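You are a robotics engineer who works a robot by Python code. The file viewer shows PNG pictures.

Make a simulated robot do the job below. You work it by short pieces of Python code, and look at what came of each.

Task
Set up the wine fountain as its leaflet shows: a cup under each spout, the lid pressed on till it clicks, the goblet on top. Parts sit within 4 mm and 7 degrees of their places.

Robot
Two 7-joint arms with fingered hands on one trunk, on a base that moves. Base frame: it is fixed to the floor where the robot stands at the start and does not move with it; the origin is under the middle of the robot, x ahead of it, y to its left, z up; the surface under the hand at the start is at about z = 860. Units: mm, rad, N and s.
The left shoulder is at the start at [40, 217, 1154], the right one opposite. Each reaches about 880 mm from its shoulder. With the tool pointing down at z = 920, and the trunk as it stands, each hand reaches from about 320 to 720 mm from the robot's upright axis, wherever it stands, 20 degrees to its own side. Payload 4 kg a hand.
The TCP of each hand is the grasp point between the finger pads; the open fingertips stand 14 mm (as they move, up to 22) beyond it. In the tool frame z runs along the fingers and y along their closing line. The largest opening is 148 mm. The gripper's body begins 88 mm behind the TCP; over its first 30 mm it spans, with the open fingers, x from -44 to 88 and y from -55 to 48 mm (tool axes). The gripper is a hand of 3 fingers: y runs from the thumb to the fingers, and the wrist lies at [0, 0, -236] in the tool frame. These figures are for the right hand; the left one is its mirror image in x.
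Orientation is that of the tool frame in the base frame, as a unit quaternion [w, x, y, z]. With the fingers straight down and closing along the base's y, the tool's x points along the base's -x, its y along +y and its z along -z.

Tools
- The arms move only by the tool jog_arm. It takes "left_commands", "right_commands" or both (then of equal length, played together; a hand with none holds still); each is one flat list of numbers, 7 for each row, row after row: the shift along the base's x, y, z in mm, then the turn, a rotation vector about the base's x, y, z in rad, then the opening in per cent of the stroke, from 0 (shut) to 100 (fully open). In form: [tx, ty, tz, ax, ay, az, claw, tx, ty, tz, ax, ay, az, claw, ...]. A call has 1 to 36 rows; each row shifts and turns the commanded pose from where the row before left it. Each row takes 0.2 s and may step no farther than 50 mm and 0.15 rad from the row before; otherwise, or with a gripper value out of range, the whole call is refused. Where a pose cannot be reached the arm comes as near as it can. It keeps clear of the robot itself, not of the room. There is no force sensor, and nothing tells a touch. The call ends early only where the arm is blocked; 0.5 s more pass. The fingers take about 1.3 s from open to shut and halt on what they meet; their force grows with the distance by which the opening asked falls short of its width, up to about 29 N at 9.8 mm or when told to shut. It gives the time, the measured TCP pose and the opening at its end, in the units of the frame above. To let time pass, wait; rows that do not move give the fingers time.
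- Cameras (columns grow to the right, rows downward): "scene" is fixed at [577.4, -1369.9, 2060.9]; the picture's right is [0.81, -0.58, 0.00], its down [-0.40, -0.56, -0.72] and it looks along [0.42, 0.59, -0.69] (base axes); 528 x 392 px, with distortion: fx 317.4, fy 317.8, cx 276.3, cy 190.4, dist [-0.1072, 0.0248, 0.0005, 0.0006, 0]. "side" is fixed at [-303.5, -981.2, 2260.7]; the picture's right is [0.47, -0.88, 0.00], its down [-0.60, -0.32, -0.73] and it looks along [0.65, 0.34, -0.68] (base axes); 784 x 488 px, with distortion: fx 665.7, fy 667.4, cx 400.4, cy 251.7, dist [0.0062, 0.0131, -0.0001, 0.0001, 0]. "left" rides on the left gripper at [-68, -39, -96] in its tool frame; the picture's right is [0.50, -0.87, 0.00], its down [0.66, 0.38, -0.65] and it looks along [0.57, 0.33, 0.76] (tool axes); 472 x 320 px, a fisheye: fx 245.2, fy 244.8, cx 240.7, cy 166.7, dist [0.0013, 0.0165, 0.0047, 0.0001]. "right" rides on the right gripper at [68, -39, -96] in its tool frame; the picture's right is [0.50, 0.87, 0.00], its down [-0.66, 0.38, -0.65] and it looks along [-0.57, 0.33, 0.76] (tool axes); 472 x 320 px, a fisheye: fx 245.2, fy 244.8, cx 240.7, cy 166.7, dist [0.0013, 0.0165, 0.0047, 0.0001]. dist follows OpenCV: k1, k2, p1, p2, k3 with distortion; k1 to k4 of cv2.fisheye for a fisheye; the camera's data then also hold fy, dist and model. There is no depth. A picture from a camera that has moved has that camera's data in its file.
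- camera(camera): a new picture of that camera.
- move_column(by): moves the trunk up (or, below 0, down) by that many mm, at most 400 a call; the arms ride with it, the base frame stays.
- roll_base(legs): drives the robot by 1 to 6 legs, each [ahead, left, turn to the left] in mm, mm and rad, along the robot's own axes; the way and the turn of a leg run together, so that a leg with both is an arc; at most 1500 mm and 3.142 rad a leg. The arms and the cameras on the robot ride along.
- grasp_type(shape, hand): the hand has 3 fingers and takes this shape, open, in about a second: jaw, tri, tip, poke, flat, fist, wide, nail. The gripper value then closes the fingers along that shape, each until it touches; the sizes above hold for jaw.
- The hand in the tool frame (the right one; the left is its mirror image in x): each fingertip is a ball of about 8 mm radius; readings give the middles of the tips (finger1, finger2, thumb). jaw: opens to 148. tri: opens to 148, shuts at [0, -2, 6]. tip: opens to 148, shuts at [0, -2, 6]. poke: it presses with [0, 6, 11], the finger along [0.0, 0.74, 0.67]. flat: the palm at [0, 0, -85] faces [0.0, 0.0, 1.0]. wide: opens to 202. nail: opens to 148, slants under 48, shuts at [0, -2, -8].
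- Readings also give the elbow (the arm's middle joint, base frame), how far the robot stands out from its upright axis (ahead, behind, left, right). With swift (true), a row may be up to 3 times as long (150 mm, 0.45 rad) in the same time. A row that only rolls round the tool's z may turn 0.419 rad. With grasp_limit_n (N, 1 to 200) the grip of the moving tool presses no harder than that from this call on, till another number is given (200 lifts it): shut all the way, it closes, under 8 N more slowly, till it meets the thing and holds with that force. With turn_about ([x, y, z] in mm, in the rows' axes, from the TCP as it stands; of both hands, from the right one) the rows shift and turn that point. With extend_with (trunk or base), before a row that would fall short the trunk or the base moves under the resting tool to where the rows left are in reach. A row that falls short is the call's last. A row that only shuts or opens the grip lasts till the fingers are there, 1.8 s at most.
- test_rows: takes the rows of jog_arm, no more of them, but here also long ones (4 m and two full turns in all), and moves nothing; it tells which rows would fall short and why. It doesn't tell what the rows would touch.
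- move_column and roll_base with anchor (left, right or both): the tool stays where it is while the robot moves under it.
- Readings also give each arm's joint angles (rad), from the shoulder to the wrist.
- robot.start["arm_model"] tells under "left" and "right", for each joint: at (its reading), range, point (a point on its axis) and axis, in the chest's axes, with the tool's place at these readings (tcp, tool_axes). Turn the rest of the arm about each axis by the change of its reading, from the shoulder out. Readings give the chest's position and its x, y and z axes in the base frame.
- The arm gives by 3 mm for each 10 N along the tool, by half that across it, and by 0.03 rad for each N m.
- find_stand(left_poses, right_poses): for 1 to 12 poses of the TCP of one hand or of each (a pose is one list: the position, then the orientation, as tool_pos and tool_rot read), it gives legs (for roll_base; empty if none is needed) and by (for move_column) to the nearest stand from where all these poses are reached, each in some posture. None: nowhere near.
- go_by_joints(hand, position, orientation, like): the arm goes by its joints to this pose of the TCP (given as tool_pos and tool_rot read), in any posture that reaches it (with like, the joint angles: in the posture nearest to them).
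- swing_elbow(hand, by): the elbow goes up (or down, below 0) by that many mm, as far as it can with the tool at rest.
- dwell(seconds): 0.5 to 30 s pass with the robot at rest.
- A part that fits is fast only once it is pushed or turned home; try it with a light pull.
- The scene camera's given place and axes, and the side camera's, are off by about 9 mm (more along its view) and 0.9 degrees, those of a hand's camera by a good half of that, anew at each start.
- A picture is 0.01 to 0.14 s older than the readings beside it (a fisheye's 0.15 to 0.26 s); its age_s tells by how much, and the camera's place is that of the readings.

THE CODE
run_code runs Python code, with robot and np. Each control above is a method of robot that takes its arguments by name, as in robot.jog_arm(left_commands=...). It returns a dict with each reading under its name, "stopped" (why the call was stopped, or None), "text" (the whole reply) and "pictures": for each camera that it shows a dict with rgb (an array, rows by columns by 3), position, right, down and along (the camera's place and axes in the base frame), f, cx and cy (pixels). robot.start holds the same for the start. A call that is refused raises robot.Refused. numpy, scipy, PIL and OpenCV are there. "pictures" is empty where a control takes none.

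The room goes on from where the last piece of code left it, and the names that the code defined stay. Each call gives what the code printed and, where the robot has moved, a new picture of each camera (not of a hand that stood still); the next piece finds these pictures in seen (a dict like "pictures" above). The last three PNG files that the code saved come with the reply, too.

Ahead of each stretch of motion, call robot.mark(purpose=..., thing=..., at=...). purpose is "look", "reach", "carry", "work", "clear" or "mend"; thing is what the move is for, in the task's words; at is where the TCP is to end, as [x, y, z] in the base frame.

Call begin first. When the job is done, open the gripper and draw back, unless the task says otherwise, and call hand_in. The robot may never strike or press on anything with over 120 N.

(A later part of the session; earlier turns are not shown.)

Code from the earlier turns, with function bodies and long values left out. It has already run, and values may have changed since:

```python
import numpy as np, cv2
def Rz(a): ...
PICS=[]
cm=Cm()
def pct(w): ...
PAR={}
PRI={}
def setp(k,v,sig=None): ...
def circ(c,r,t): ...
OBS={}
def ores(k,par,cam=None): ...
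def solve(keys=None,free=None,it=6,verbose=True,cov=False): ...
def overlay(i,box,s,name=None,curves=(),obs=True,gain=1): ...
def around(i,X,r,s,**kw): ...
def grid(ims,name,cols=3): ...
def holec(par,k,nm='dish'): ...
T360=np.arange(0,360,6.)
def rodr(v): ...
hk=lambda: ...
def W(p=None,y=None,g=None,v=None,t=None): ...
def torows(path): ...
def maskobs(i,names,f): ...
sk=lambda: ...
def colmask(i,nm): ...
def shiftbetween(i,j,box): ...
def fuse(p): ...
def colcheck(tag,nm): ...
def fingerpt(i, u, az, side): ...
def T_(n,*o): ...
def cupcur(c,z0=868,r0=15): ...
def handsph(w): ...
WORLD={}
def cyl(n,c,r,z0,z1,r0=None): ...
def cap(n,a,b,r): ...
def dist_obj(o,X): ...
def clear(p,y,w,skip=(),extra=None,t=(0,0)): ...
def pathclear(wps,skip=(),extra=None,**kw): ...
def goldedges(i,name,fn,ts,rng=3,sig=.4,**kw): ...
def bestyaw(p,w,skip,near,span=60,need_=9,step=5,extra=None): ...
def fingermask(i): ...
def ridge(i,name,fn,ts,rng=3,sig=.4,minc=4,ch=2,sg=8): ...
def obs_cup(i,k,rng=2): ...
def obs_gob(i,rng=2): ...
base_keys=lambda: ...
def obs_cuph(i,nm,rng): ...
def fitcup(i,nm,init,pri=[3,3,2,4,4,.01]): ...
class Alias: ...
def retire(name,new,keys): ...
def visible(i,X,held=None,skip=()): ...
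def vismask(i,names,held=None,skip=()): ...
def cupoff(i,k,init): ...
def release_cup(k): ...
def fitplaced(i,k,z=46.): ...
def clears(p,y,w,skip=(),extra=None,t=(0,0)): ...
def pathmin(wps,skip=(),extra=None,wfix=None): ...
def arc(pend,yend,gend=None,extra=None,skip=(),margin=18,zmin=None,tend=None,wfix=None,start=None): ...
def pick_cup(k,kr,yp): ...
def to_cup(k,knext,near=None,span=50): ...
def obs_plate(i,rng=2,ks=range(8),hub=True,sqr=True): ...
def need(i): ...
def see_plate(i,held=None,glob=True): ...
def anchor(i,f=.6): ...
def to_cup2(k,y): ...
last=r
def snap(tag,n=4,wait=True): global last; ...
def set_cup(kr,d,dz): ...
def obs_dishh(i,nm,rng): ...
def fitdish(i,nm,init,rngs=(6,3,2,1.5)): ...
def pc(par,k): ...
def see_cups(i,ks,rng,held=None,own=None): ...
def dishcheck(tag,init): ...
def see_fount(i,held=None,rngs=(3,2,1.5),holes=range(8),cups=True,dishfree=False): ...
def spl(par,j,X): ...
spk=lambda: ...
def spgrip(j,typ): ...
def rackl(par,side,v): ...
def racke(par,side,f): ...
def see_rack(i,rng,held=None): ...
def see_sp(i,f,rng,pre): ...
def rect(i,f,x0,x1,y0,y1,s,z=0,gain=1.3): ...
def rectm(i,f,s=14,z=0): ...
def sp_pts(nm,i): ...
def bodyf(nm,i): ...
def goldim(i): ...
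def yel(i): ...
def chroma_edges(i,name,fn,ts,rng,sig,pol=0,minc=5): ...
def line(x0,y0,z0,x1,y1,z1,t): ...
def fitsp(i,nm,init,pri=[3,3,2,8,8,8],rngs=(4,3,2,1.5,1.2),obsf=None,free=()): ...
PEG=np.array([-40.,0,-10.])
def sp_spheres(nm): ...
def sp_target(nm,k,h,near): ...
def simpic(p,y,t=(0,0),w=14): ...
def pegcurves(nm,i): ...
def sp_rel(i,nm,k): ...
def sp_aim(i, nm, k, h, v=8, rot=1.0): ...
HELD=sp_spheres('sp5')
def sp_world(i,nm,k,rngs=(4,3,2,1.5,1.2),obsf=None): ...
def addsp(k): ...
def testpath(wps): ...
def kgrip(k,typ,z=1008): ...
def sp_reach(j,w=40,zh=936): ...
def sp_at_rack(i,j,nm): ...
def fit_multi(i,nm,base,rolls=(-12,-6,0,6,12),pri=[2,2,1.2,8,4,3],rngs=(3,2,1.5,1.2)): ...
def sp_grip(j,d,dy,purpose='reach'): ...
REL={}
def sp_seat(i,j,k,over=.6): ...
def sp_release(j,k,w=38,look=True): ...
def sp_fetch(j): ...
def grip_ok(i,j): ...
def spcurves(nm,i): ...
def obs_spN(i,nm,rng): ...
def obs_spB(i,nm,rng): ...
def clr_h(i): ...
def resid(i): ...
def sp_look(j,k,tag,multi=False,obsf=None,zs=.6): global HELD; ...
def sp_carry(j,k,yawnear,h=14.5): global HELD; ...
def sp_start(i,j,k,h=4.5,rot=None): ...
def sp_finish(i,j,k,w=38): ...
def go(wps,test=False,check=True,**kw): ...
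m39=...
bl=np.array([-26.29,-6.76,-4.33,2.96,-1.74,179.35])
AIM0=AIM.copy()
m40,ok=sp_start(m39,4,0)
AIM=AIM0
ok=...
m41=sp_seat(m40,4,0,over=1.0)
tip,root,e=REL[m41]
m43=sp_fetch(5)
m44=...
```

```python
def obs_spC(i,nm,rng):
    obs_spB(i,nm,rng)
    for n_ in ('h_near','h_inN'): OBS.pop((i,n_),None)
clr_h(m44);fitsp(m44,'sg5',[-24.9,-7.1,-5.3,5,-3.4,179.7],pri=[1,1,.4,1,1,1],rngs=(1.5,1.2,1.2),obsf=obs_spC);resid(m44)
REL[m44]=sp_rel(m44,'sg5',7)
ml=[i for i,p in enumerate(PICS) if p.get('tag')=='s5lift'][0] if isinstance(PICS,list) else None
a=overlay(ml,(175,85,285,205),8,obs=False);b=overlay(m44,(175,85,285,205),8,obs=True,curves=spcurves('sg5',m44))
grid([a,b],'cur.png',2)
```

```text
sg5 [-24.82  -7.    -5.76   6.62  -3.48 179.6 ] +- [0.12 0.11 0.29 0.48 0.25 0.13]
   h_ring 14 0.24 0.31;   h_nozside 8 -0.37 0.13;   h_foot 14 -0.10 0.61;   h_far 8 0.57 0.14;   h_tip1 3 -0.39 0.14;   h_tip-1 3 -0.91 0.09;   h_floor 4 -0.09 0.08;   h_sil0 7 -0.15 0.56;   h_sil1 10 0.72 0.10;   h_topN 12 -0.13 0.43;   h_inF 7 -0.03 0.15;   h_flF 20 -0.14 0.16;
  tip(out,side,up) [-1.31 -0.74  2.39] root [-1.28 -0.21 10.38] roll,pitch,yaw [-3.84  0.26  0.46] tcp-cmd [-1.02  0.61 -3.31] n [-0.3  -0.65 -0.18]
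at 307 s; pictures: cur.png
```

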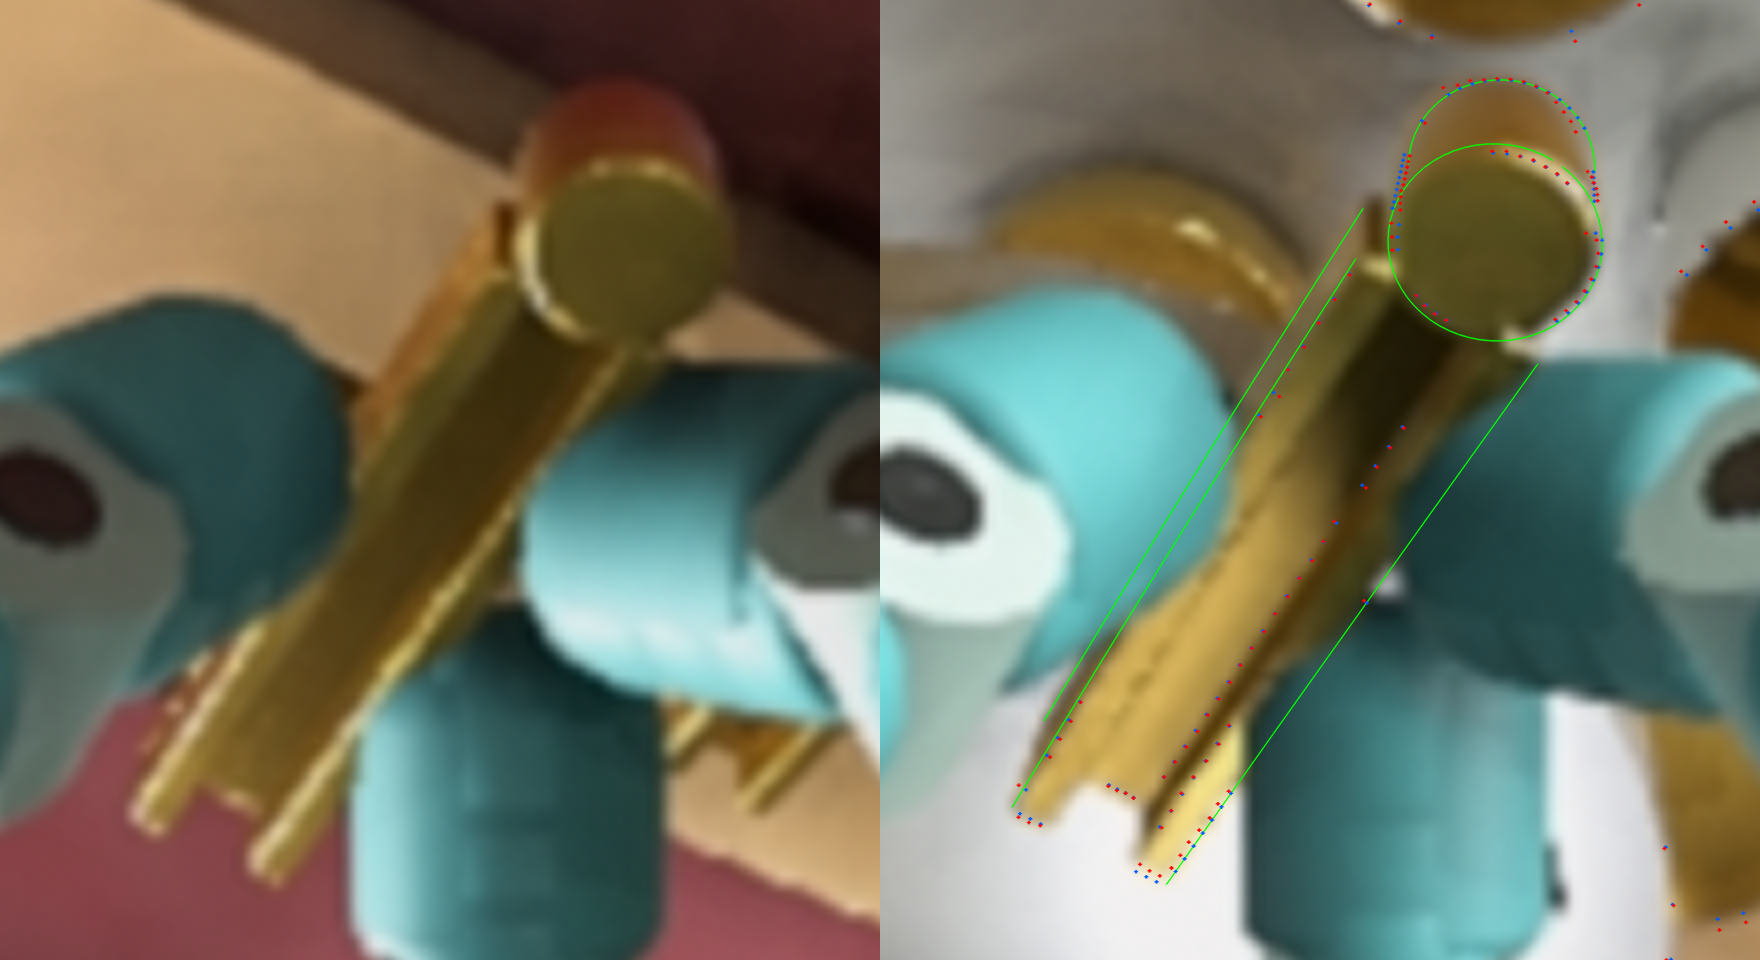

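```python
def sp_look(j,k,tag,multi=False,obsf=None,zs=.5,_old=sp_look if '_sl0' not in globals() else _sl0):
    return _old(j,k,tag,multi,obsf or FORCE[0],zs)
if '_sl0' not in globals(): _sl0=sp_look.__defaults__[-1]
FORCE=[obs_spC]
AIM=np.array([-.3,-.6,0])
m45,ok=sp_start(m44,5,7,rot=.35);print(ok);AIM=AIM0
if ok: m46,ok=sp_finish(m45,5,7);print(ok)
FORCE=[None]
```

```text
corr [ 0.83 -0.63 -1.22] -0.1988101193028342 [-1.34  0.11]
t 308.0 pos [580.1, -442.5, 1013.0] yaw 166.9 w 14.9 err [-0.18  0.88 -1.96] [ 0.13  0.23 -0.07] q [ 1.39  1.94 -1.43  1.17 -2.    1.85 -2.39] chest 1224.5
   w 15.5 [[7.1, 5.8, 3.8], [-6.9, 4.6, 4.0], [1.0, -19.0, 5.4]]
      obs_spC 0 score 32/89 [-25.52  -7.5   -6.61  12.18  -3.5  181.92]
  tip(out,side,up) [ 0.87 -3.14 -3.31] root [ 0.92 -2.02  4.61] roll,pitch,yaw [-8.05  0.7   2.54] tcp-cmd [-0.51  0.63 -2.77] n [-0.88 -0.85 -0.64]
True
t 309.7 pos [580.4, -442.6, 1007.1] yaw 166.9 w 13.6 err [ 0.28 -0.1  -2.35] [-0.2   0.38 -0.19] q [ 1.4   1.94 -1.46  1.18 -2.    1.83 -2.38] chest 1224.5
   w 15.1 [[6.9, 5.3, 4.3], [-6.9, 4.6, 4.0], [0.0, -19.1, 5.5]]
      obs_spC 0 score 30/82 [-24.51  -7.12  -6.97  12.8   -2.46 181.22]
  tip(out,side,up) [ -0.35  -2.64 -10.26] root [-0.45 -1.42 -2.36] roll,pitch,yaw [-8.76 -0.42  1.96] tcp-cmd [-0.72  0.52 -3.01] n [-1.3   0.13 -0.38]
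t 313.1 pos [579.2, -441.8, 1037.5] yaw 166.9 w 39.9 err [-0.92  0.7  -3.95] [-0.1   0.25 -0.08] q [ 1.31  1.95 -1.32  1.17 -2.02  1.92 -2.42] chest 1224.4
   sq7 [-22.86  -1.31 -40.48  14.77  -7.72 177.48] +- [0.21 0.19 0.62 0.53 0.52 0.16]
  tip(out,side,up) [-1.78 -3.58 -9.99] root [-1.14 -2.07 -2.16] roll,pitch,yaw [-10.99   4.3   -2.11] tcp-cmd [-0.61  0.83 -4.26] n [-0.4  -0.08 -0.77]
True
at 314 s; pictures: scene, right, side, cur.png, rel.png
```

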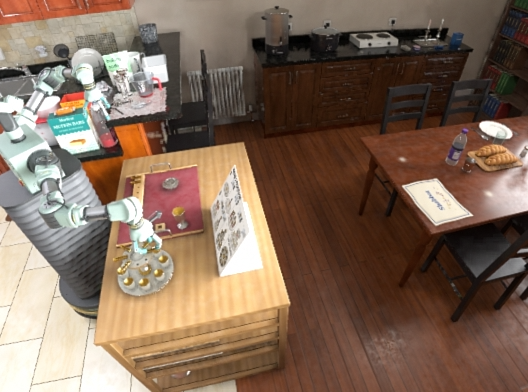

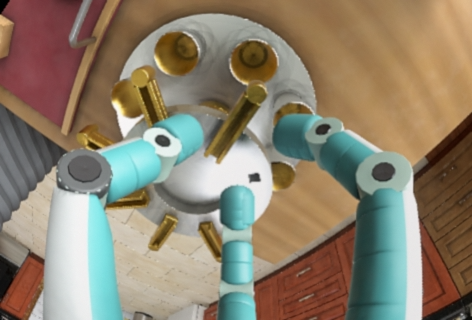

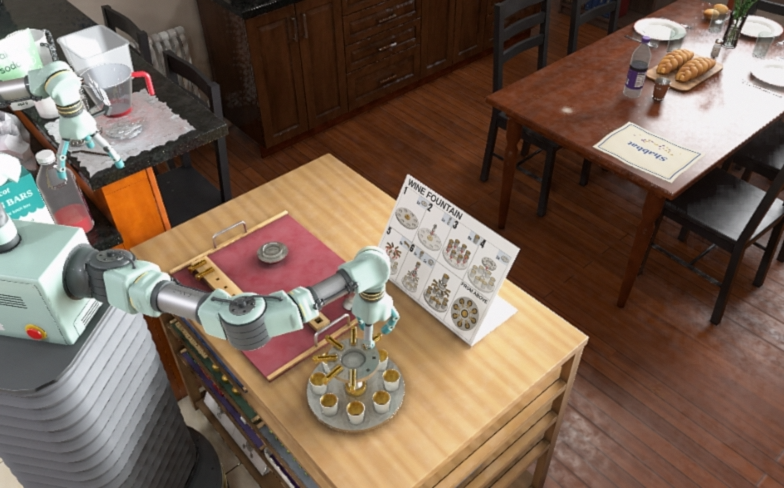

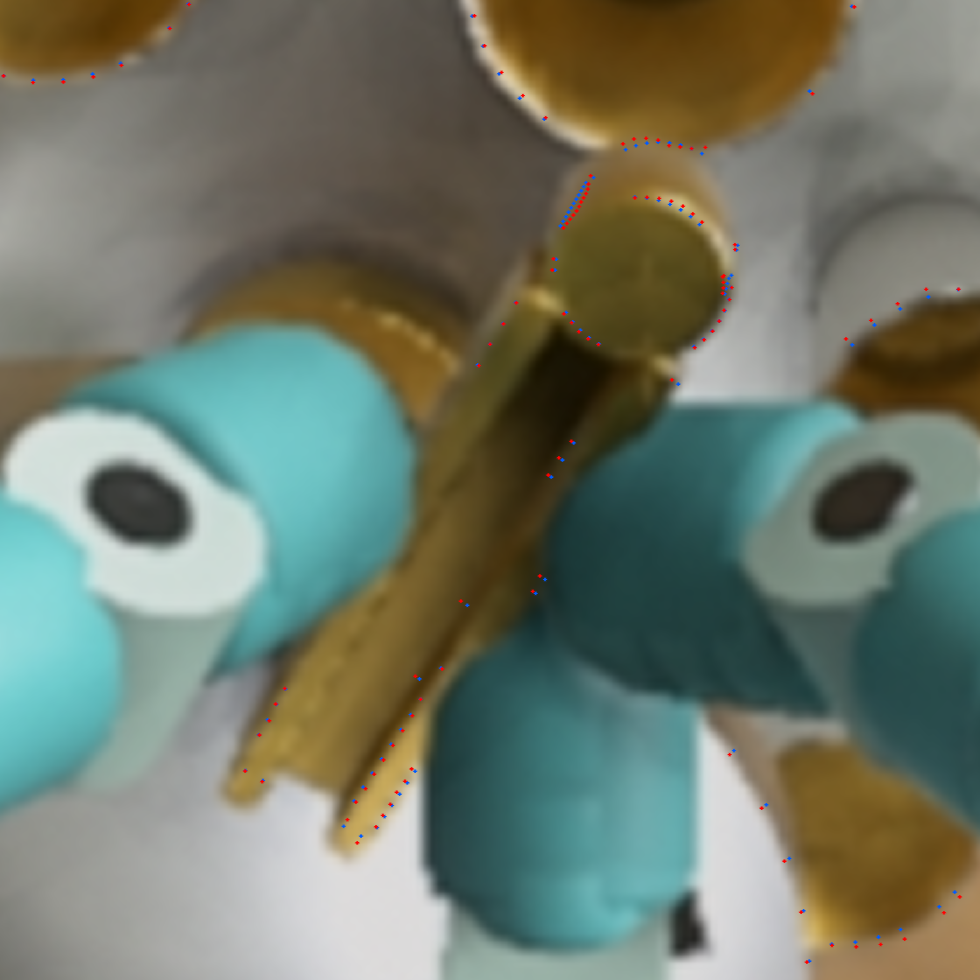

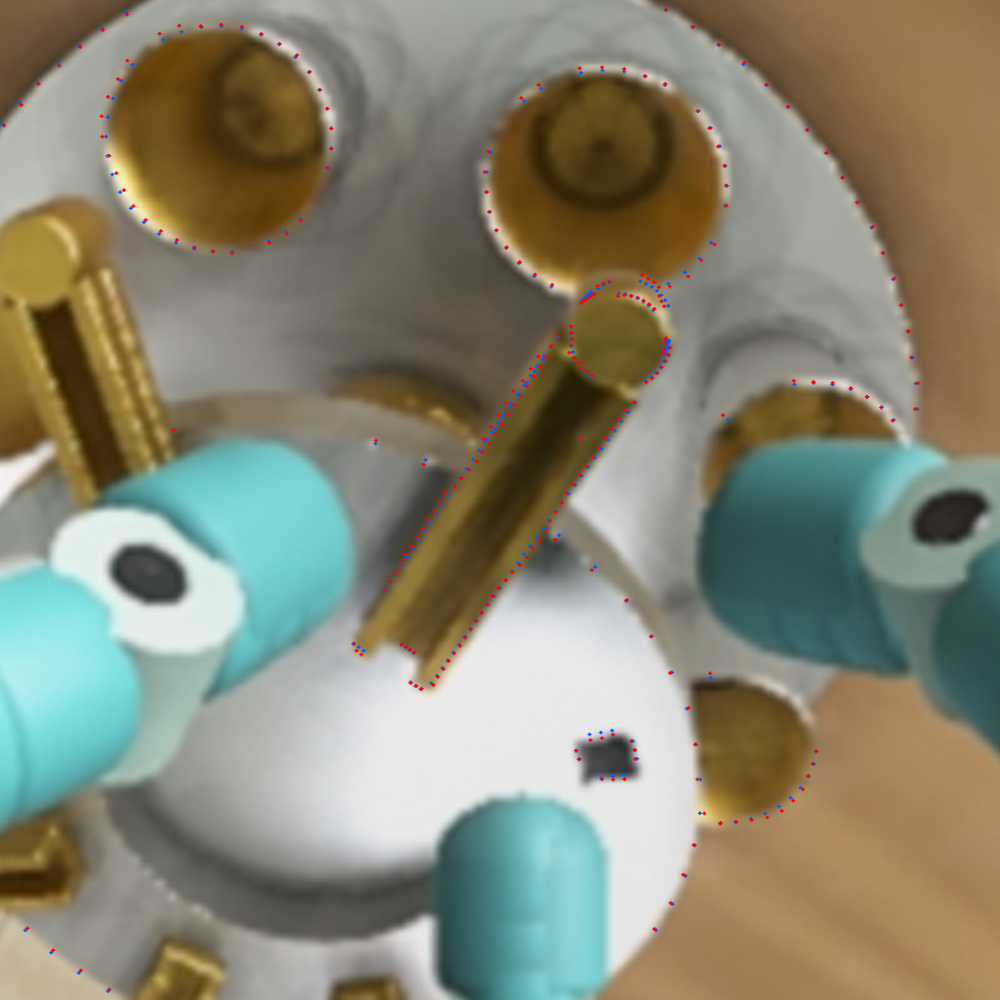

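```python
def wire(k,pitch=0,dz=0):
    Rk=Rz(PAR['dish'][3]+45*k);h=holec(PAR,k);Rp=rodr([0,pitch,0]);piv=np.array([-27,0,-10.])
    f=lambda X:h+((np.atleast_2d(X)-piv)@Rp.T+piv-np.array(PEG,float))@Rk.T+[0,0,dz]
    c=[f(circ([0,0,0],6,T360)),f(circ([0,0,-12.5],5.8,T360))]
    for y in (-6,6): c+=[f(np.array([[-5,y,0],[-52,y,0],[-52,y,-10],[-5,y,-10]],float))]
    c+=[f(np.array([[-52,-6,0],[-52,-3,0],[-52,-3,-7],[-52,3,-7],[-52,3,0],[-52,6,0]],float))]
    return c
placed=[k for k in range(8) if 'k%d'%k in WORLD];print(placed)
overlay(m46,(70,55,290,270),8,name='cur.png',obs=False,curves=sum([wire(k) for k in placed],[]));
overlay(m45,(175,85,285,205),6,name='in.png',obs=False);
```

```text
[0, 1, 2, 3, 4, 7]
at 314 s; pictures: cur.png, in.png
```

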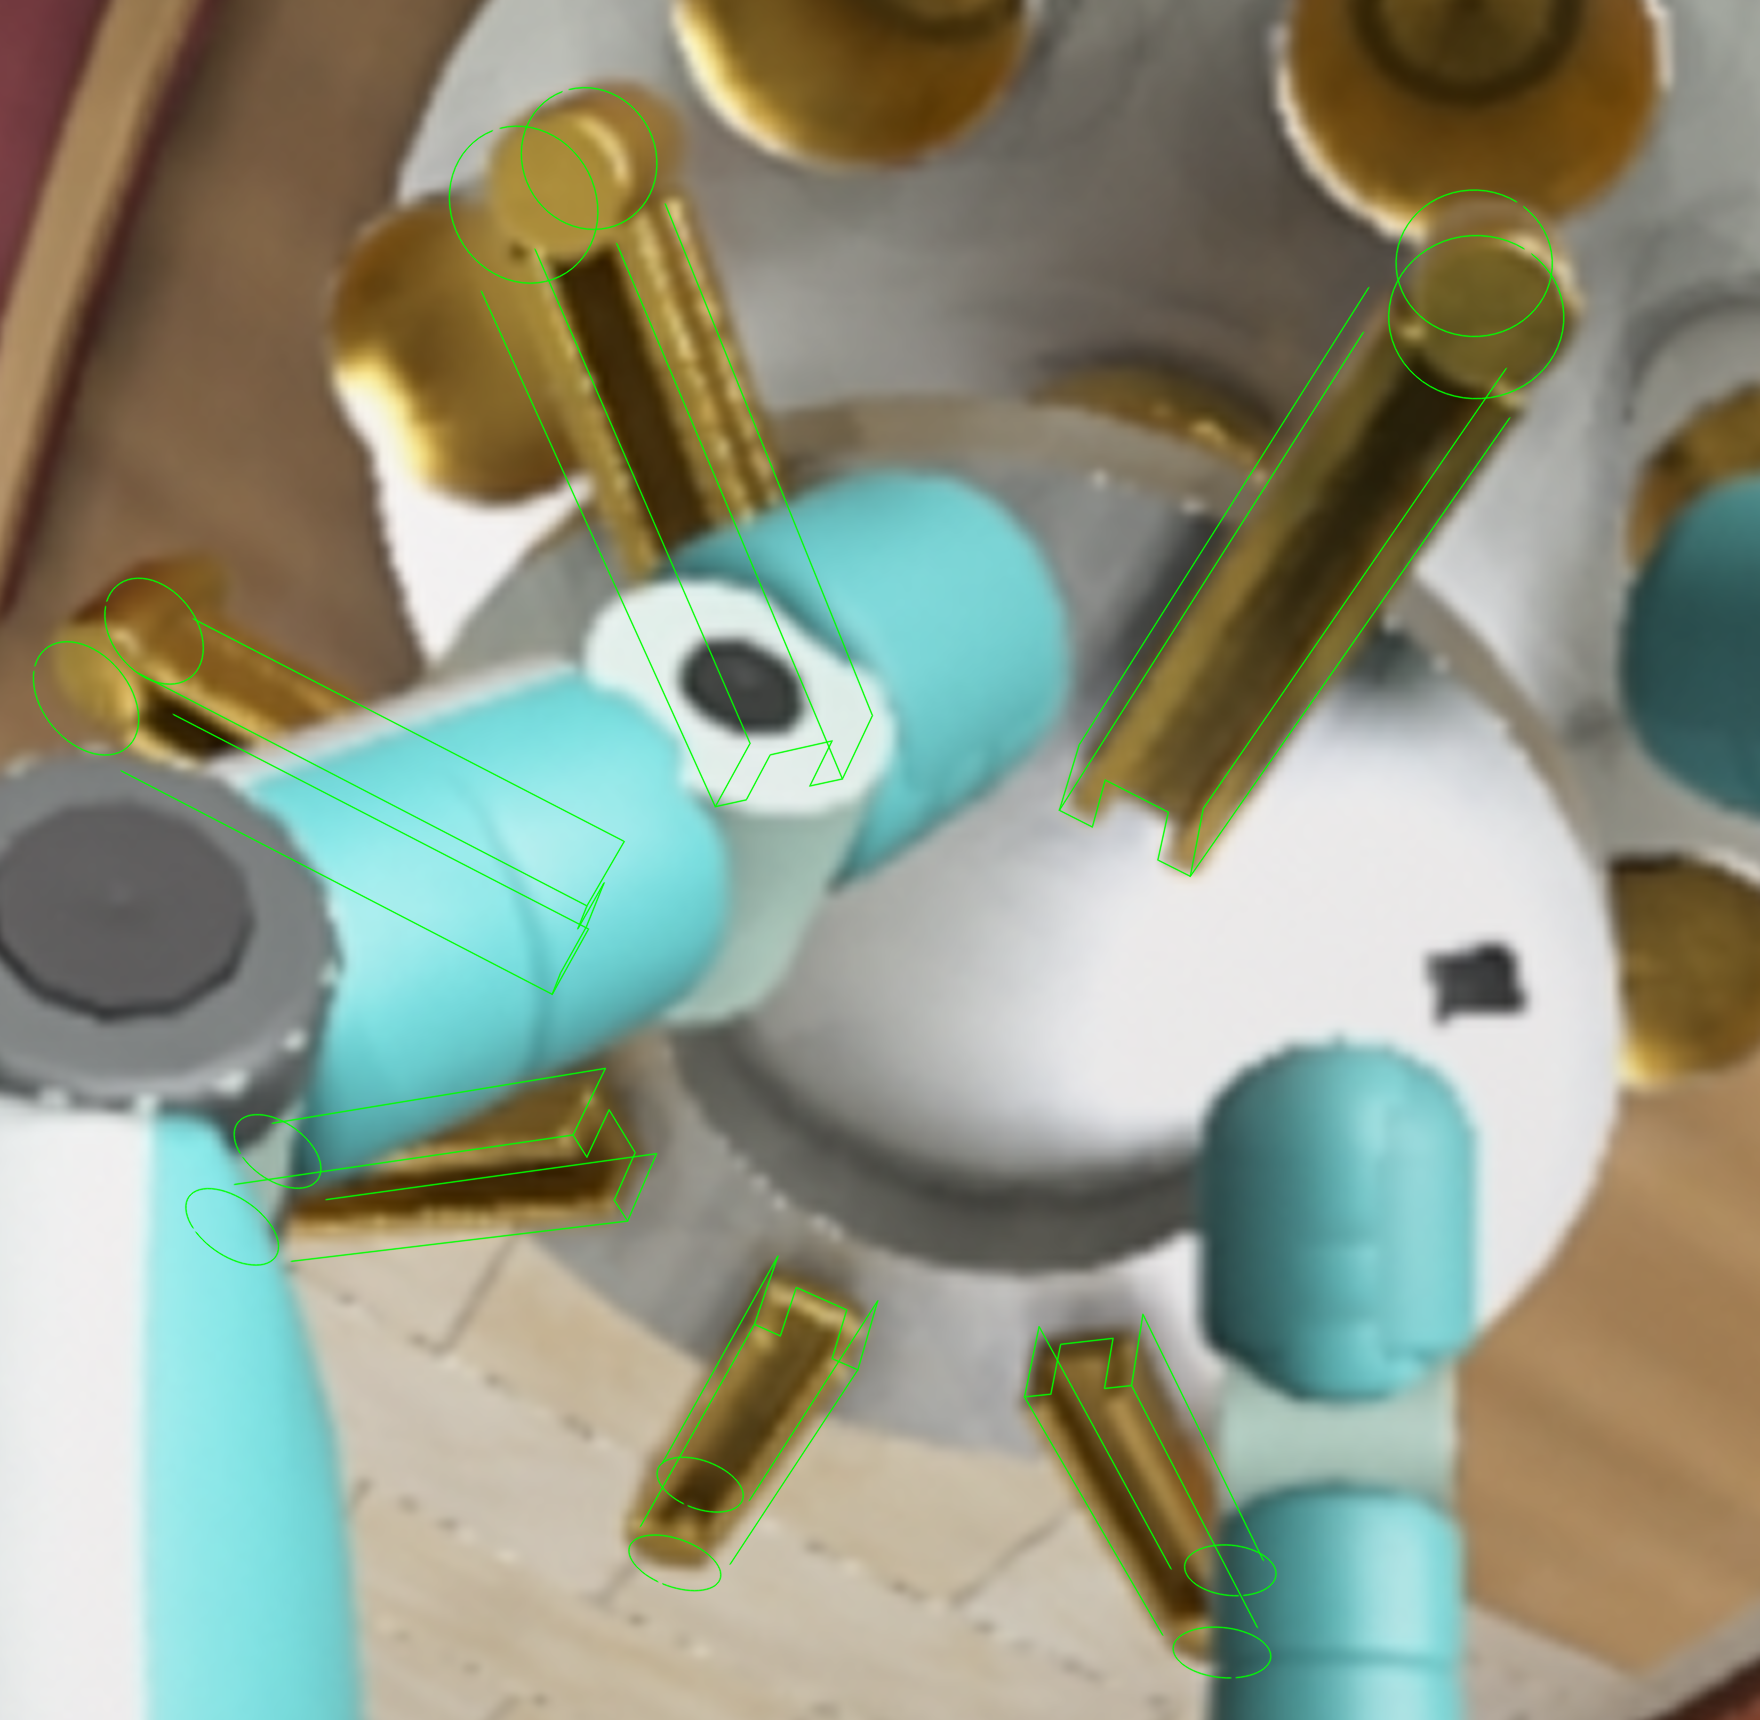

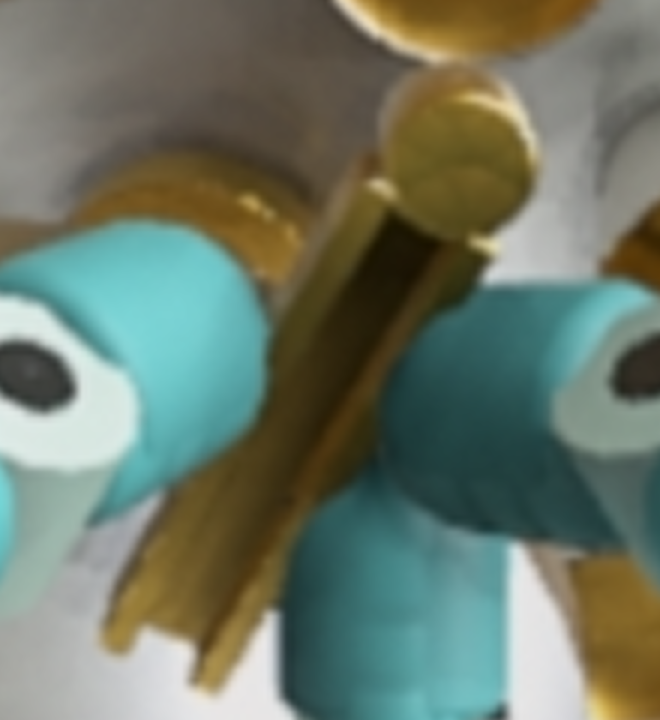

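```python
def sp_reach(j,w=40,zh=938,zl=910.5):
    g,y=spgrip(j,'N');y+=.4
    hov=np.r_[g[:2],zh];low=np.r_[g[:2],zl]
    wp,cl=arc(hov,y,pct(w),tend=(0,0),margin=16);print('clear',cl,[np.round(x['p']) for x in wp], 'low',clear(low,y,w,skip=[n for n in WORLD if n.startswith('rack')]))
    robot.mark(purpose='reach',thing='spout',at=[float(x) for x in np.r_[g[:2],904.5]])
    go(wp+[W(low,v=12)])
    return snap('s%dpre'%j)
def sp_fetch(j):
    i=sp_reach(j,w=39)
    d,dy=sp_at_rack(i,j,'sr%d'%j)
    assert abs(d[0])<2.5 and abs(d[1])<2.5 and -6.5<d[2]<-1.5 and abs(dy)<3
    i=sp_grip(j,np.array([d[0]*.5,d[1]*.85,d[2]+.55]),0)
    around(i,bodyf('sg%d'%j,i)([-26,0,-5]),90,5,name='grip.png')
    return i
m47=sp_fetch(6)
print(last['right_elbow'])
if grip_ok(m47,6):
    m48=sp_carry(6,6,121,h=16)
```

```text
clear (np.float64(19.7), 'k7') [array([ 637.,   20., 1041.]), array([656., 174., 938.])] low (6.820333579079115, 's6')
t 319.7 pos [655.3, 176.0, 905.7] yaw -20.2 w 39.9 err [-0.99  2.01 -4.8 ] [-0.09  0.13  0.05] q [ 1.31  0.85 -1.51  2.18 -2.4   1.9   2.94] chest 1220.3
   expected [-24.18  -8.25  -7.86   0.03  -0.   179.62]
   sr6 [-24.26  -6.37  -8.95  -0.07   0.02 180.12] +- [0.13 0.1  0.3  0.27 0.2  0.11]
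   axis y -6.32 move (hand frame) [ 0.94  0.98 -4.15] tcp-cmd [-1.36  1.7  -3.58] tcp z 906.9216617854411
t 321.2 pos [656.5, 175.1, 904.3] yaw -20.2 w 39.9 err [-0.52  0.49 -2.6 ] [-0.11  0.02  0.05] q [ 1.31  0.85 -1.51  2.17 -2.4   1.89  2.94] chest 1220.3
t 323.0 stop None pos [656.4, 175.1, 904.4] yaw,ty,tx [-20.15   0.    -0.  ] w 13.0 q [1.306, 0.846, -1.508, 2.173, -2.403, 1.892, 2.941] chest [219.6, 258.2, 1220.3]
   tips [[8.3, 6.5, 6.5], [-10.8, 6.5, 7.0], [0.3, -20.0, 6.5]] (array([-1.25, -5.07]), np.float64(15.005739082470358), np.float64(6.666666666666667))
   w 13.1 [[6.1, 4.6, 4.5], [-7.7, 4.8, 5.1], [-0.5, -19.4, 5.9]] tcp z 904.2327309131638 tcp-cmd [-1.13  0.19 -2.67]
     roll0 -6 score 111/132 [-23.99  -7.34  -6.2   -1.18  -0.01 180.1 ]
     roll0 0 score 111/132 [-24.    -7.35  -6.19  -1.13  -0.   180.12]
     roll0 6 score 112/132 [-24.    -7.36  -6.18  -1.06  -0.   180.13]
   sg6 [-23.92  -7.3   -6.37  -1.15  -0.09 180.09] +- [0.15 0.12 0.37 0.49 0.26 0.14]
[637.6, -101.5, 1149.7]
t 325.0 pos [655.5, 176.0, 931.3] yaw -20.2 w 13.0 err [-1.52  1.39 -1.6 ] [0.   0.   0.05] q [ 1.36  0.85 -1.48  2.19 -2.37  1.94  2.93] chest 1220.3
   w 13.0 [[6.1, 4.6, 4.5], [-7.7, 4.8, 4.5], [-0.5, -19.4, 5.9]]
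     roll0 -4 score 96/119 [-23.98  -6.78  -3.88   2.65   2.45 179.13]
     roll0 0 score 95/115 [-24.1   -6.84  -3.63   1.21   2.53 179.16]
     roll0 4 score 95/118 [-24.01  -6.8   -3.82   2.51   2.46 179.13]
   sg6 [-24.15  -6.91  -3.47   2.89   2.68 179.2 ] +- [0.16 0.13 0.37 0.54 0.25 0.14]
clear (np.float64(17.0), 'k0') [array([ 629.,    8., 1046.]), array([ 548., -466., 1046.]), array([ 546., -480., 1036.])] yaw 121.60255147626401 tilt [-2.89 -2.68]
t 330.9 pos [544.8, -479.7, 1019.5] yaw 121.6 w 12.5 err [-0.96  0.72 -4.23] [ 0.22  0.27 -0.31] q [ 1.25  1.92 -1.38  0.96 -1.96  1.91 -1.81] chest 1226.2
   w 12.5 [[6.1, 4.6, 4.5], [-7.6, 5.1, 4.9], [-0.5, -19.4, 5.9]]
      obs_spN -4 score 31/71 [-23.33  -6.84  -4.86   0.65   2.45 180.58]
      obs_spN 0 score 33/79 [-23.33  -6.83  -4.87   0.14   2.67 177.94]
      obs_spN 4 score 33/78 [-23.32  -6.82  -4.88   0.04   2.68 178.05]
      obs_spB -4 score 45/107 [-23.38  -6.95  -4.74   1.36   2.58 179.67]
      obs_spB 0 score 45/105 [-23.38  -6.95  -4.72   1.4    2.59 179.64]
      obs_spB 4 score 45/105 [-23.38  -6.95  -4.75   1.46   2.56 179.64]
  tip(out,side,up) [-2.12  0.11  3.19] root [-2.05 -0.09 11.18] roll,pitch,yaw [1.44 0.49 0.09] tcp-cmd [-0.77  0.88 -3.77] n [-0.63  0.36  0.01]
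at 331 s; pictures: scene, right, side, grip.png, lift.png, cur.png
```

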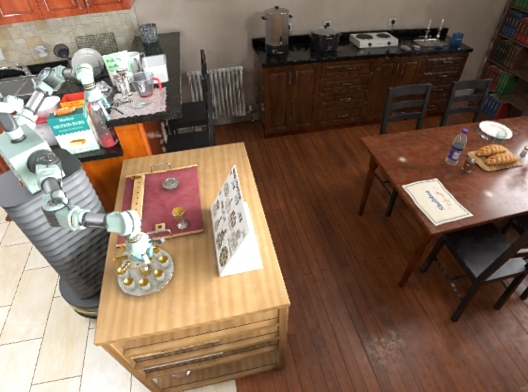

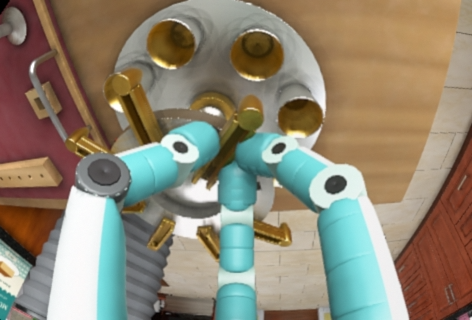

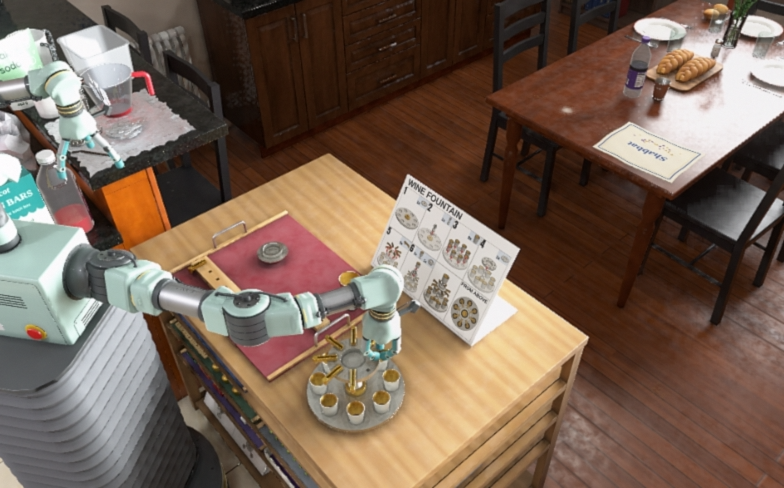

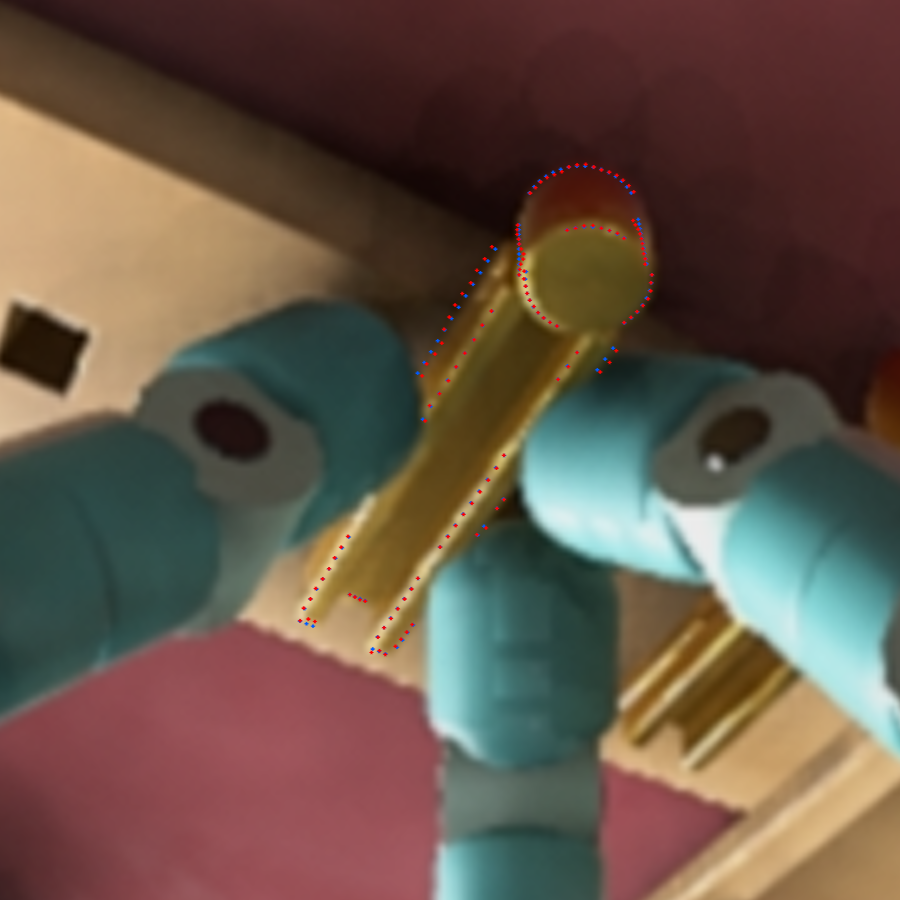

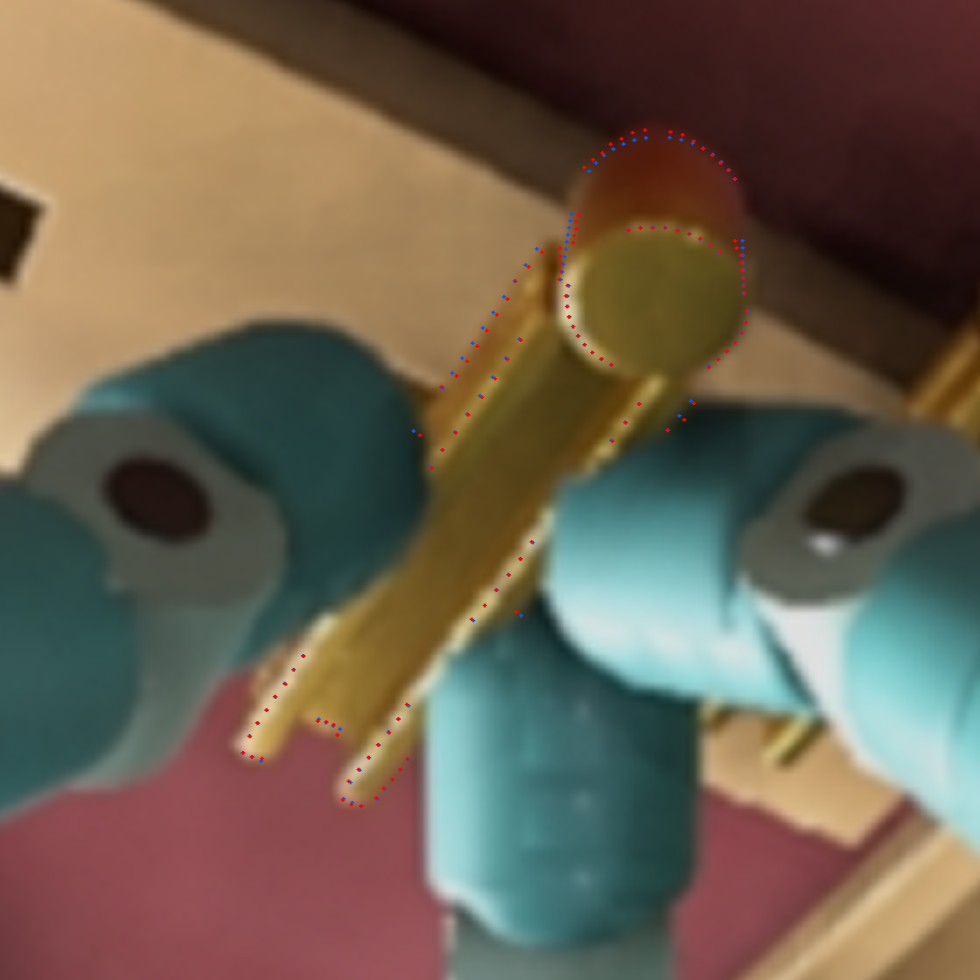

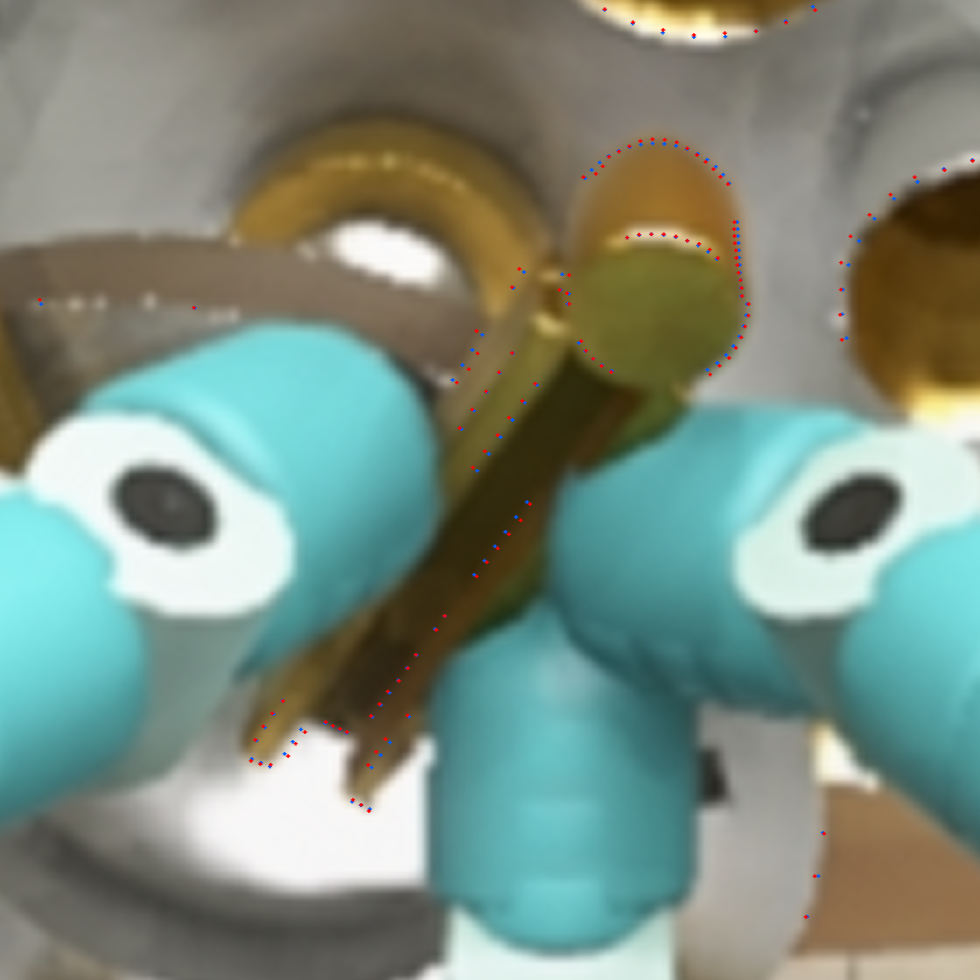

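```python
bl=np.array([-24.15,-6.91,-3.47,2.89,2.68,179.2]);bo=PAR['sg6'].copy()
sv=PRI['n%d'%m48];PRI['n%d'%m48]=(np.zeros(6),np.array([1.,1.,1,.2,.2,.15]));see_fount(m48,HELD,holes=[5])
PAR['sg6']=bl.copy();REL[m48]=sp_rel(m48,'sg6',6)
AIM=np.array([.05,-.1,0])
nm='sg6';w1=sp_aim(m48,nm,6,9.5,v=2.,rot=0);w1['p']=w1['p']+Rz(PAR['dish'][3]+45*6)@AIM
w2=dict(w1);w2['p']=w1['p']-[0,0,4.6];w2['v']=1.7;print(w1['p']-cm.p)
robot.mark(purpose='carry',thing='spout',at=[float(x) for x in w2['p']-[0,0,4.9]])
PAR['sg6']=bo
go([w1,w2],ease=False)
m49=sp_look(6,6,'in')
a=overlay(m48,(175,85,285,205),7,obs=False);b=overlay(m49,(175,85,285,205),7,obs=True);grid([a,b],'cur.png',2)
```

```text
tip(out,side,up) [-1.2  -0.19  4.18] root [-1.13 -0.18 12.18] roll,pitch,yaw [-0.08  0.47 -0.35] tcp-cmd [-0.77  0.78 -3.94] n [-0.63  0.27 -0.16]
[ 0.72 -1.02 -2.68]
t 332.9 pos [545.4, -480.7, 1014.9] yaw 121.6 w 12.6 err [-1.08  0.75 -1.55] [ 0.17  0.17 -0.32] q [ 1.29  1.92 -1.4   0.95 -1.99  1.91 -1.82] chest 1223.4
   w 12.6 [[6.2, 5.0, 5.5], [-7.6, 5.1, 4.9], [-0.5, -19.4, 5.9]]
      obs_spN 0 score 11/53 [-23.53  -7.58  -5.1    4.38   1.97 180.62]
      obs_spB 0 score 34/92 [-23.49  -7.36  -5.4    6.55   2.62 181.14]
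  tip(out,side,up) [-0.29 -2.64 -3.45] root [-0.24 -2.12  4.53] roll,pitch,yaw [-3.67  0.42  1.63] tcp-cmd [-1.07  0.21 -2.51] n [-0.29  0.48 -0.6 ]
at 333 s; pictures: scene, right, side, cur.png
```

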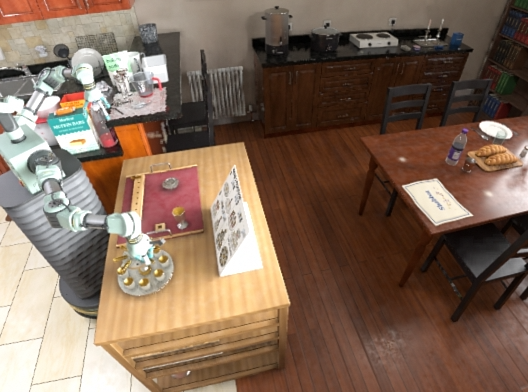

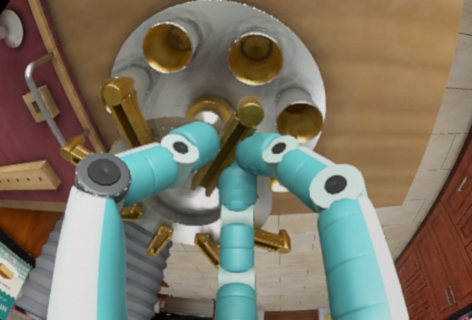

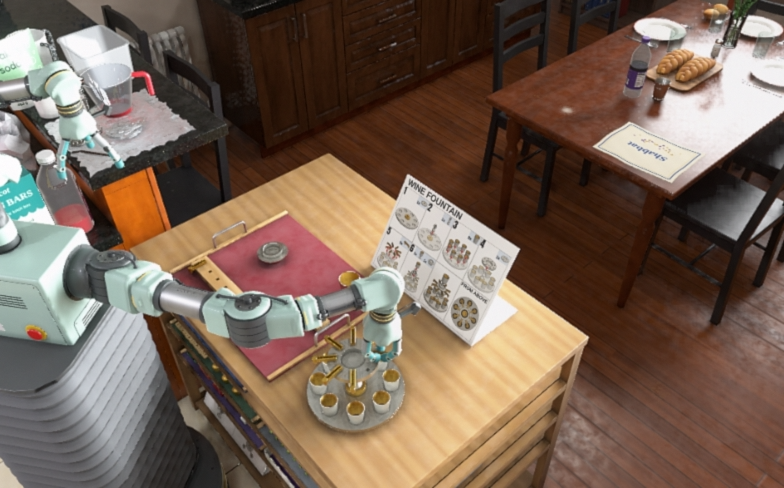

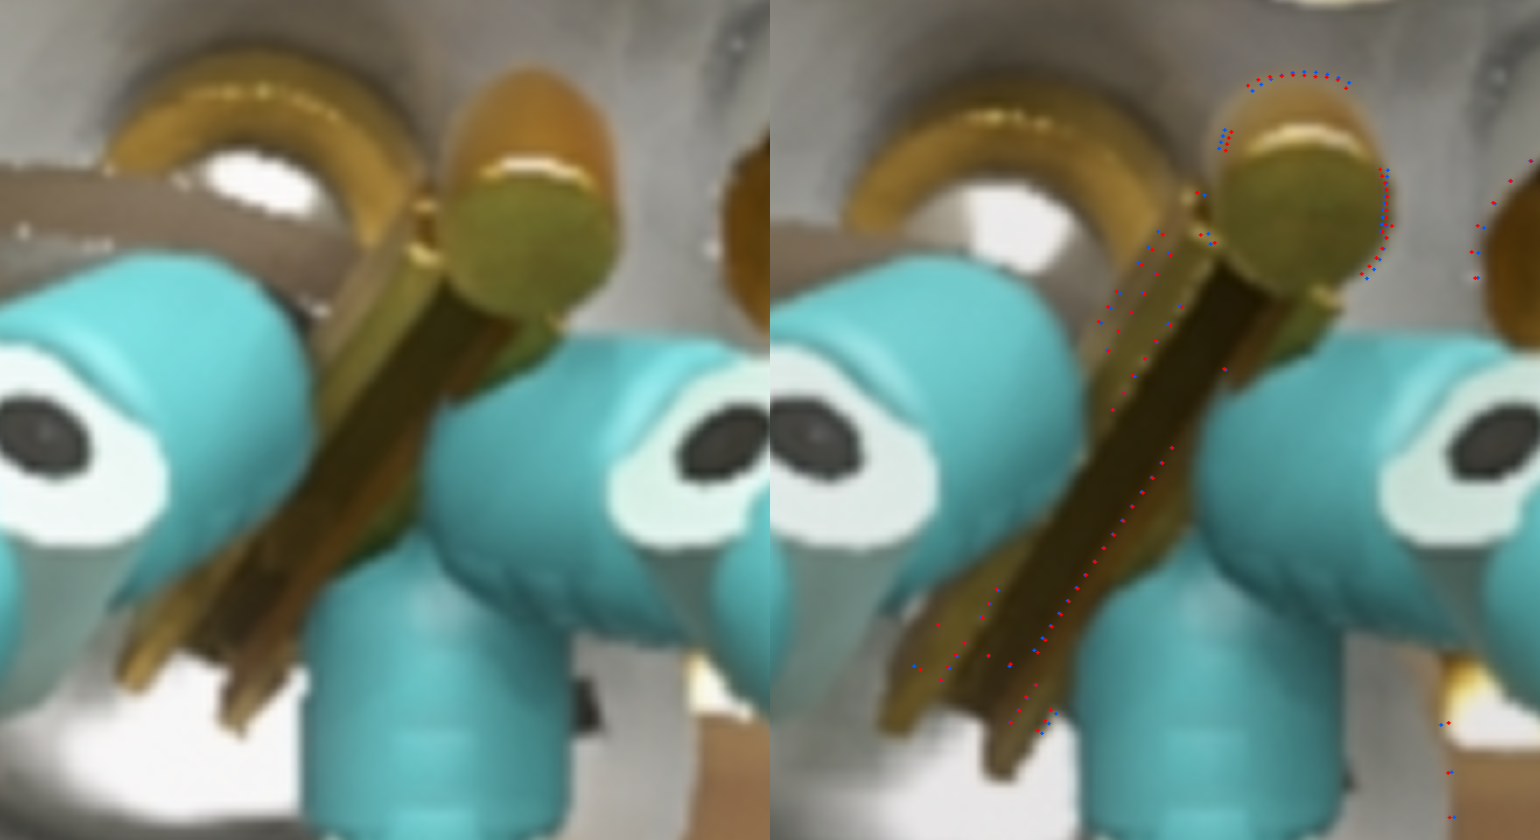

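```python
def fit_pitch(i,nm,b0,pitches=(0,-3,-6,-9,-12,-15),ofs=None,verbose=True):
    best=None;b0=np.array(b0,float)
    for of in ofs or (obs_spB,):
        for dp in pitches:
            # pitch about the pinch (25 mm from the nozzle, 1 mm under the top)
            init=b0.copy();init[4]+=dp;init[2]+=24*(np.sin(np.radians(init[4]))-np.sin(np.radians(b0[4])))
            clr_h(i);setp(nm,init,[1.5,1.5,.7,3,3,1.5])
            for rng in (2.5,2,1.5,1.2):
                of(i,nm,rng);ks=[q for q in hk() if q[0]==i];solve(ks,[nm],verbose=False)
            r=np.concatenate([ores(q,PAR) for q in ks]);sc=np.exp(-r**2/2).sum()-.35*len(r)
            if verbose: print('     ',of.__name__,dp,'score %.0f/%d'%(sc,len(r)),PAR[nm])
            if best is None or sc>best[0]: best=(sc,PAR[nm].copy(),of)
    clr_h(i);PAR[nm]=best[1];best[2](i,nm,1.2);return best[1]
fit_pitch(m49,'sg6',bo)
PRI['n%d'%m49]=(np.zeros(6),np.array([1.,1.,1,.2,.2,.15]));see_fount(m49,sp_spheres('sg6'),holes=[5])
REL[m49]=sp_rel(m49,'sg6',6)
bn=PAR['sg6'].copy();PAR['sg6']=bl.copy();print('with the unshifted pose:');sp_rel(m49,'sg6',6);PAR['sg6']=bn
overlay(m49,(60,0,340,270),5,name='cur.png',curves=spcurves('sg6',m49)+[circ(PAR['dish'],PAR['dishD'][0],T360)]);
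```

```text
obs_spB 0 score 42/111 [-23.85  -6.83  -7.49   7.36  -2.65 179.98]
      obs_spB -3 score 53/113 [-24.22  -7.11  -6.78   3.45  -6.49 179.36]
      obs_spB -6 score 53/112 [-24.04  -6.96  -7.27   3.22  -6.85 179.3 ]
      obs_spB -9 score 53/112 [-23.86  -6.81  -7.75   3.24  -7.2  179.24]
      obs_spB -12 score 52/115 [-23.72  -6.69  -8.15   3.21  -7.53 179.11]
      obs_spB -15 score 51/113 [-23.55  -6.56  -8.6    3.23  -7.84 179.14]
  tip(out,side,up) [-1.96 -0.81  1.32] root [-0.63 -0.73  9.21] roll,pitch,yaw [-0.6   9.53 -0.05] tcp-cmd [-1.17  0.11 -2.83] n [-0.4   0.39 -0.91]
with the unshifted pose:
  tip(out,side,up) [ 0.47 -0.73 -2.  ] root [ 0.52 -0.73  6.  ] roll,pitch,yaw [ 0.04  0.37 -0.41] tcp-cmd [-1.17  0.11 -2.83] n [-0.4   0.39 -0.91]
at 333 s; pictures: cur.png
```

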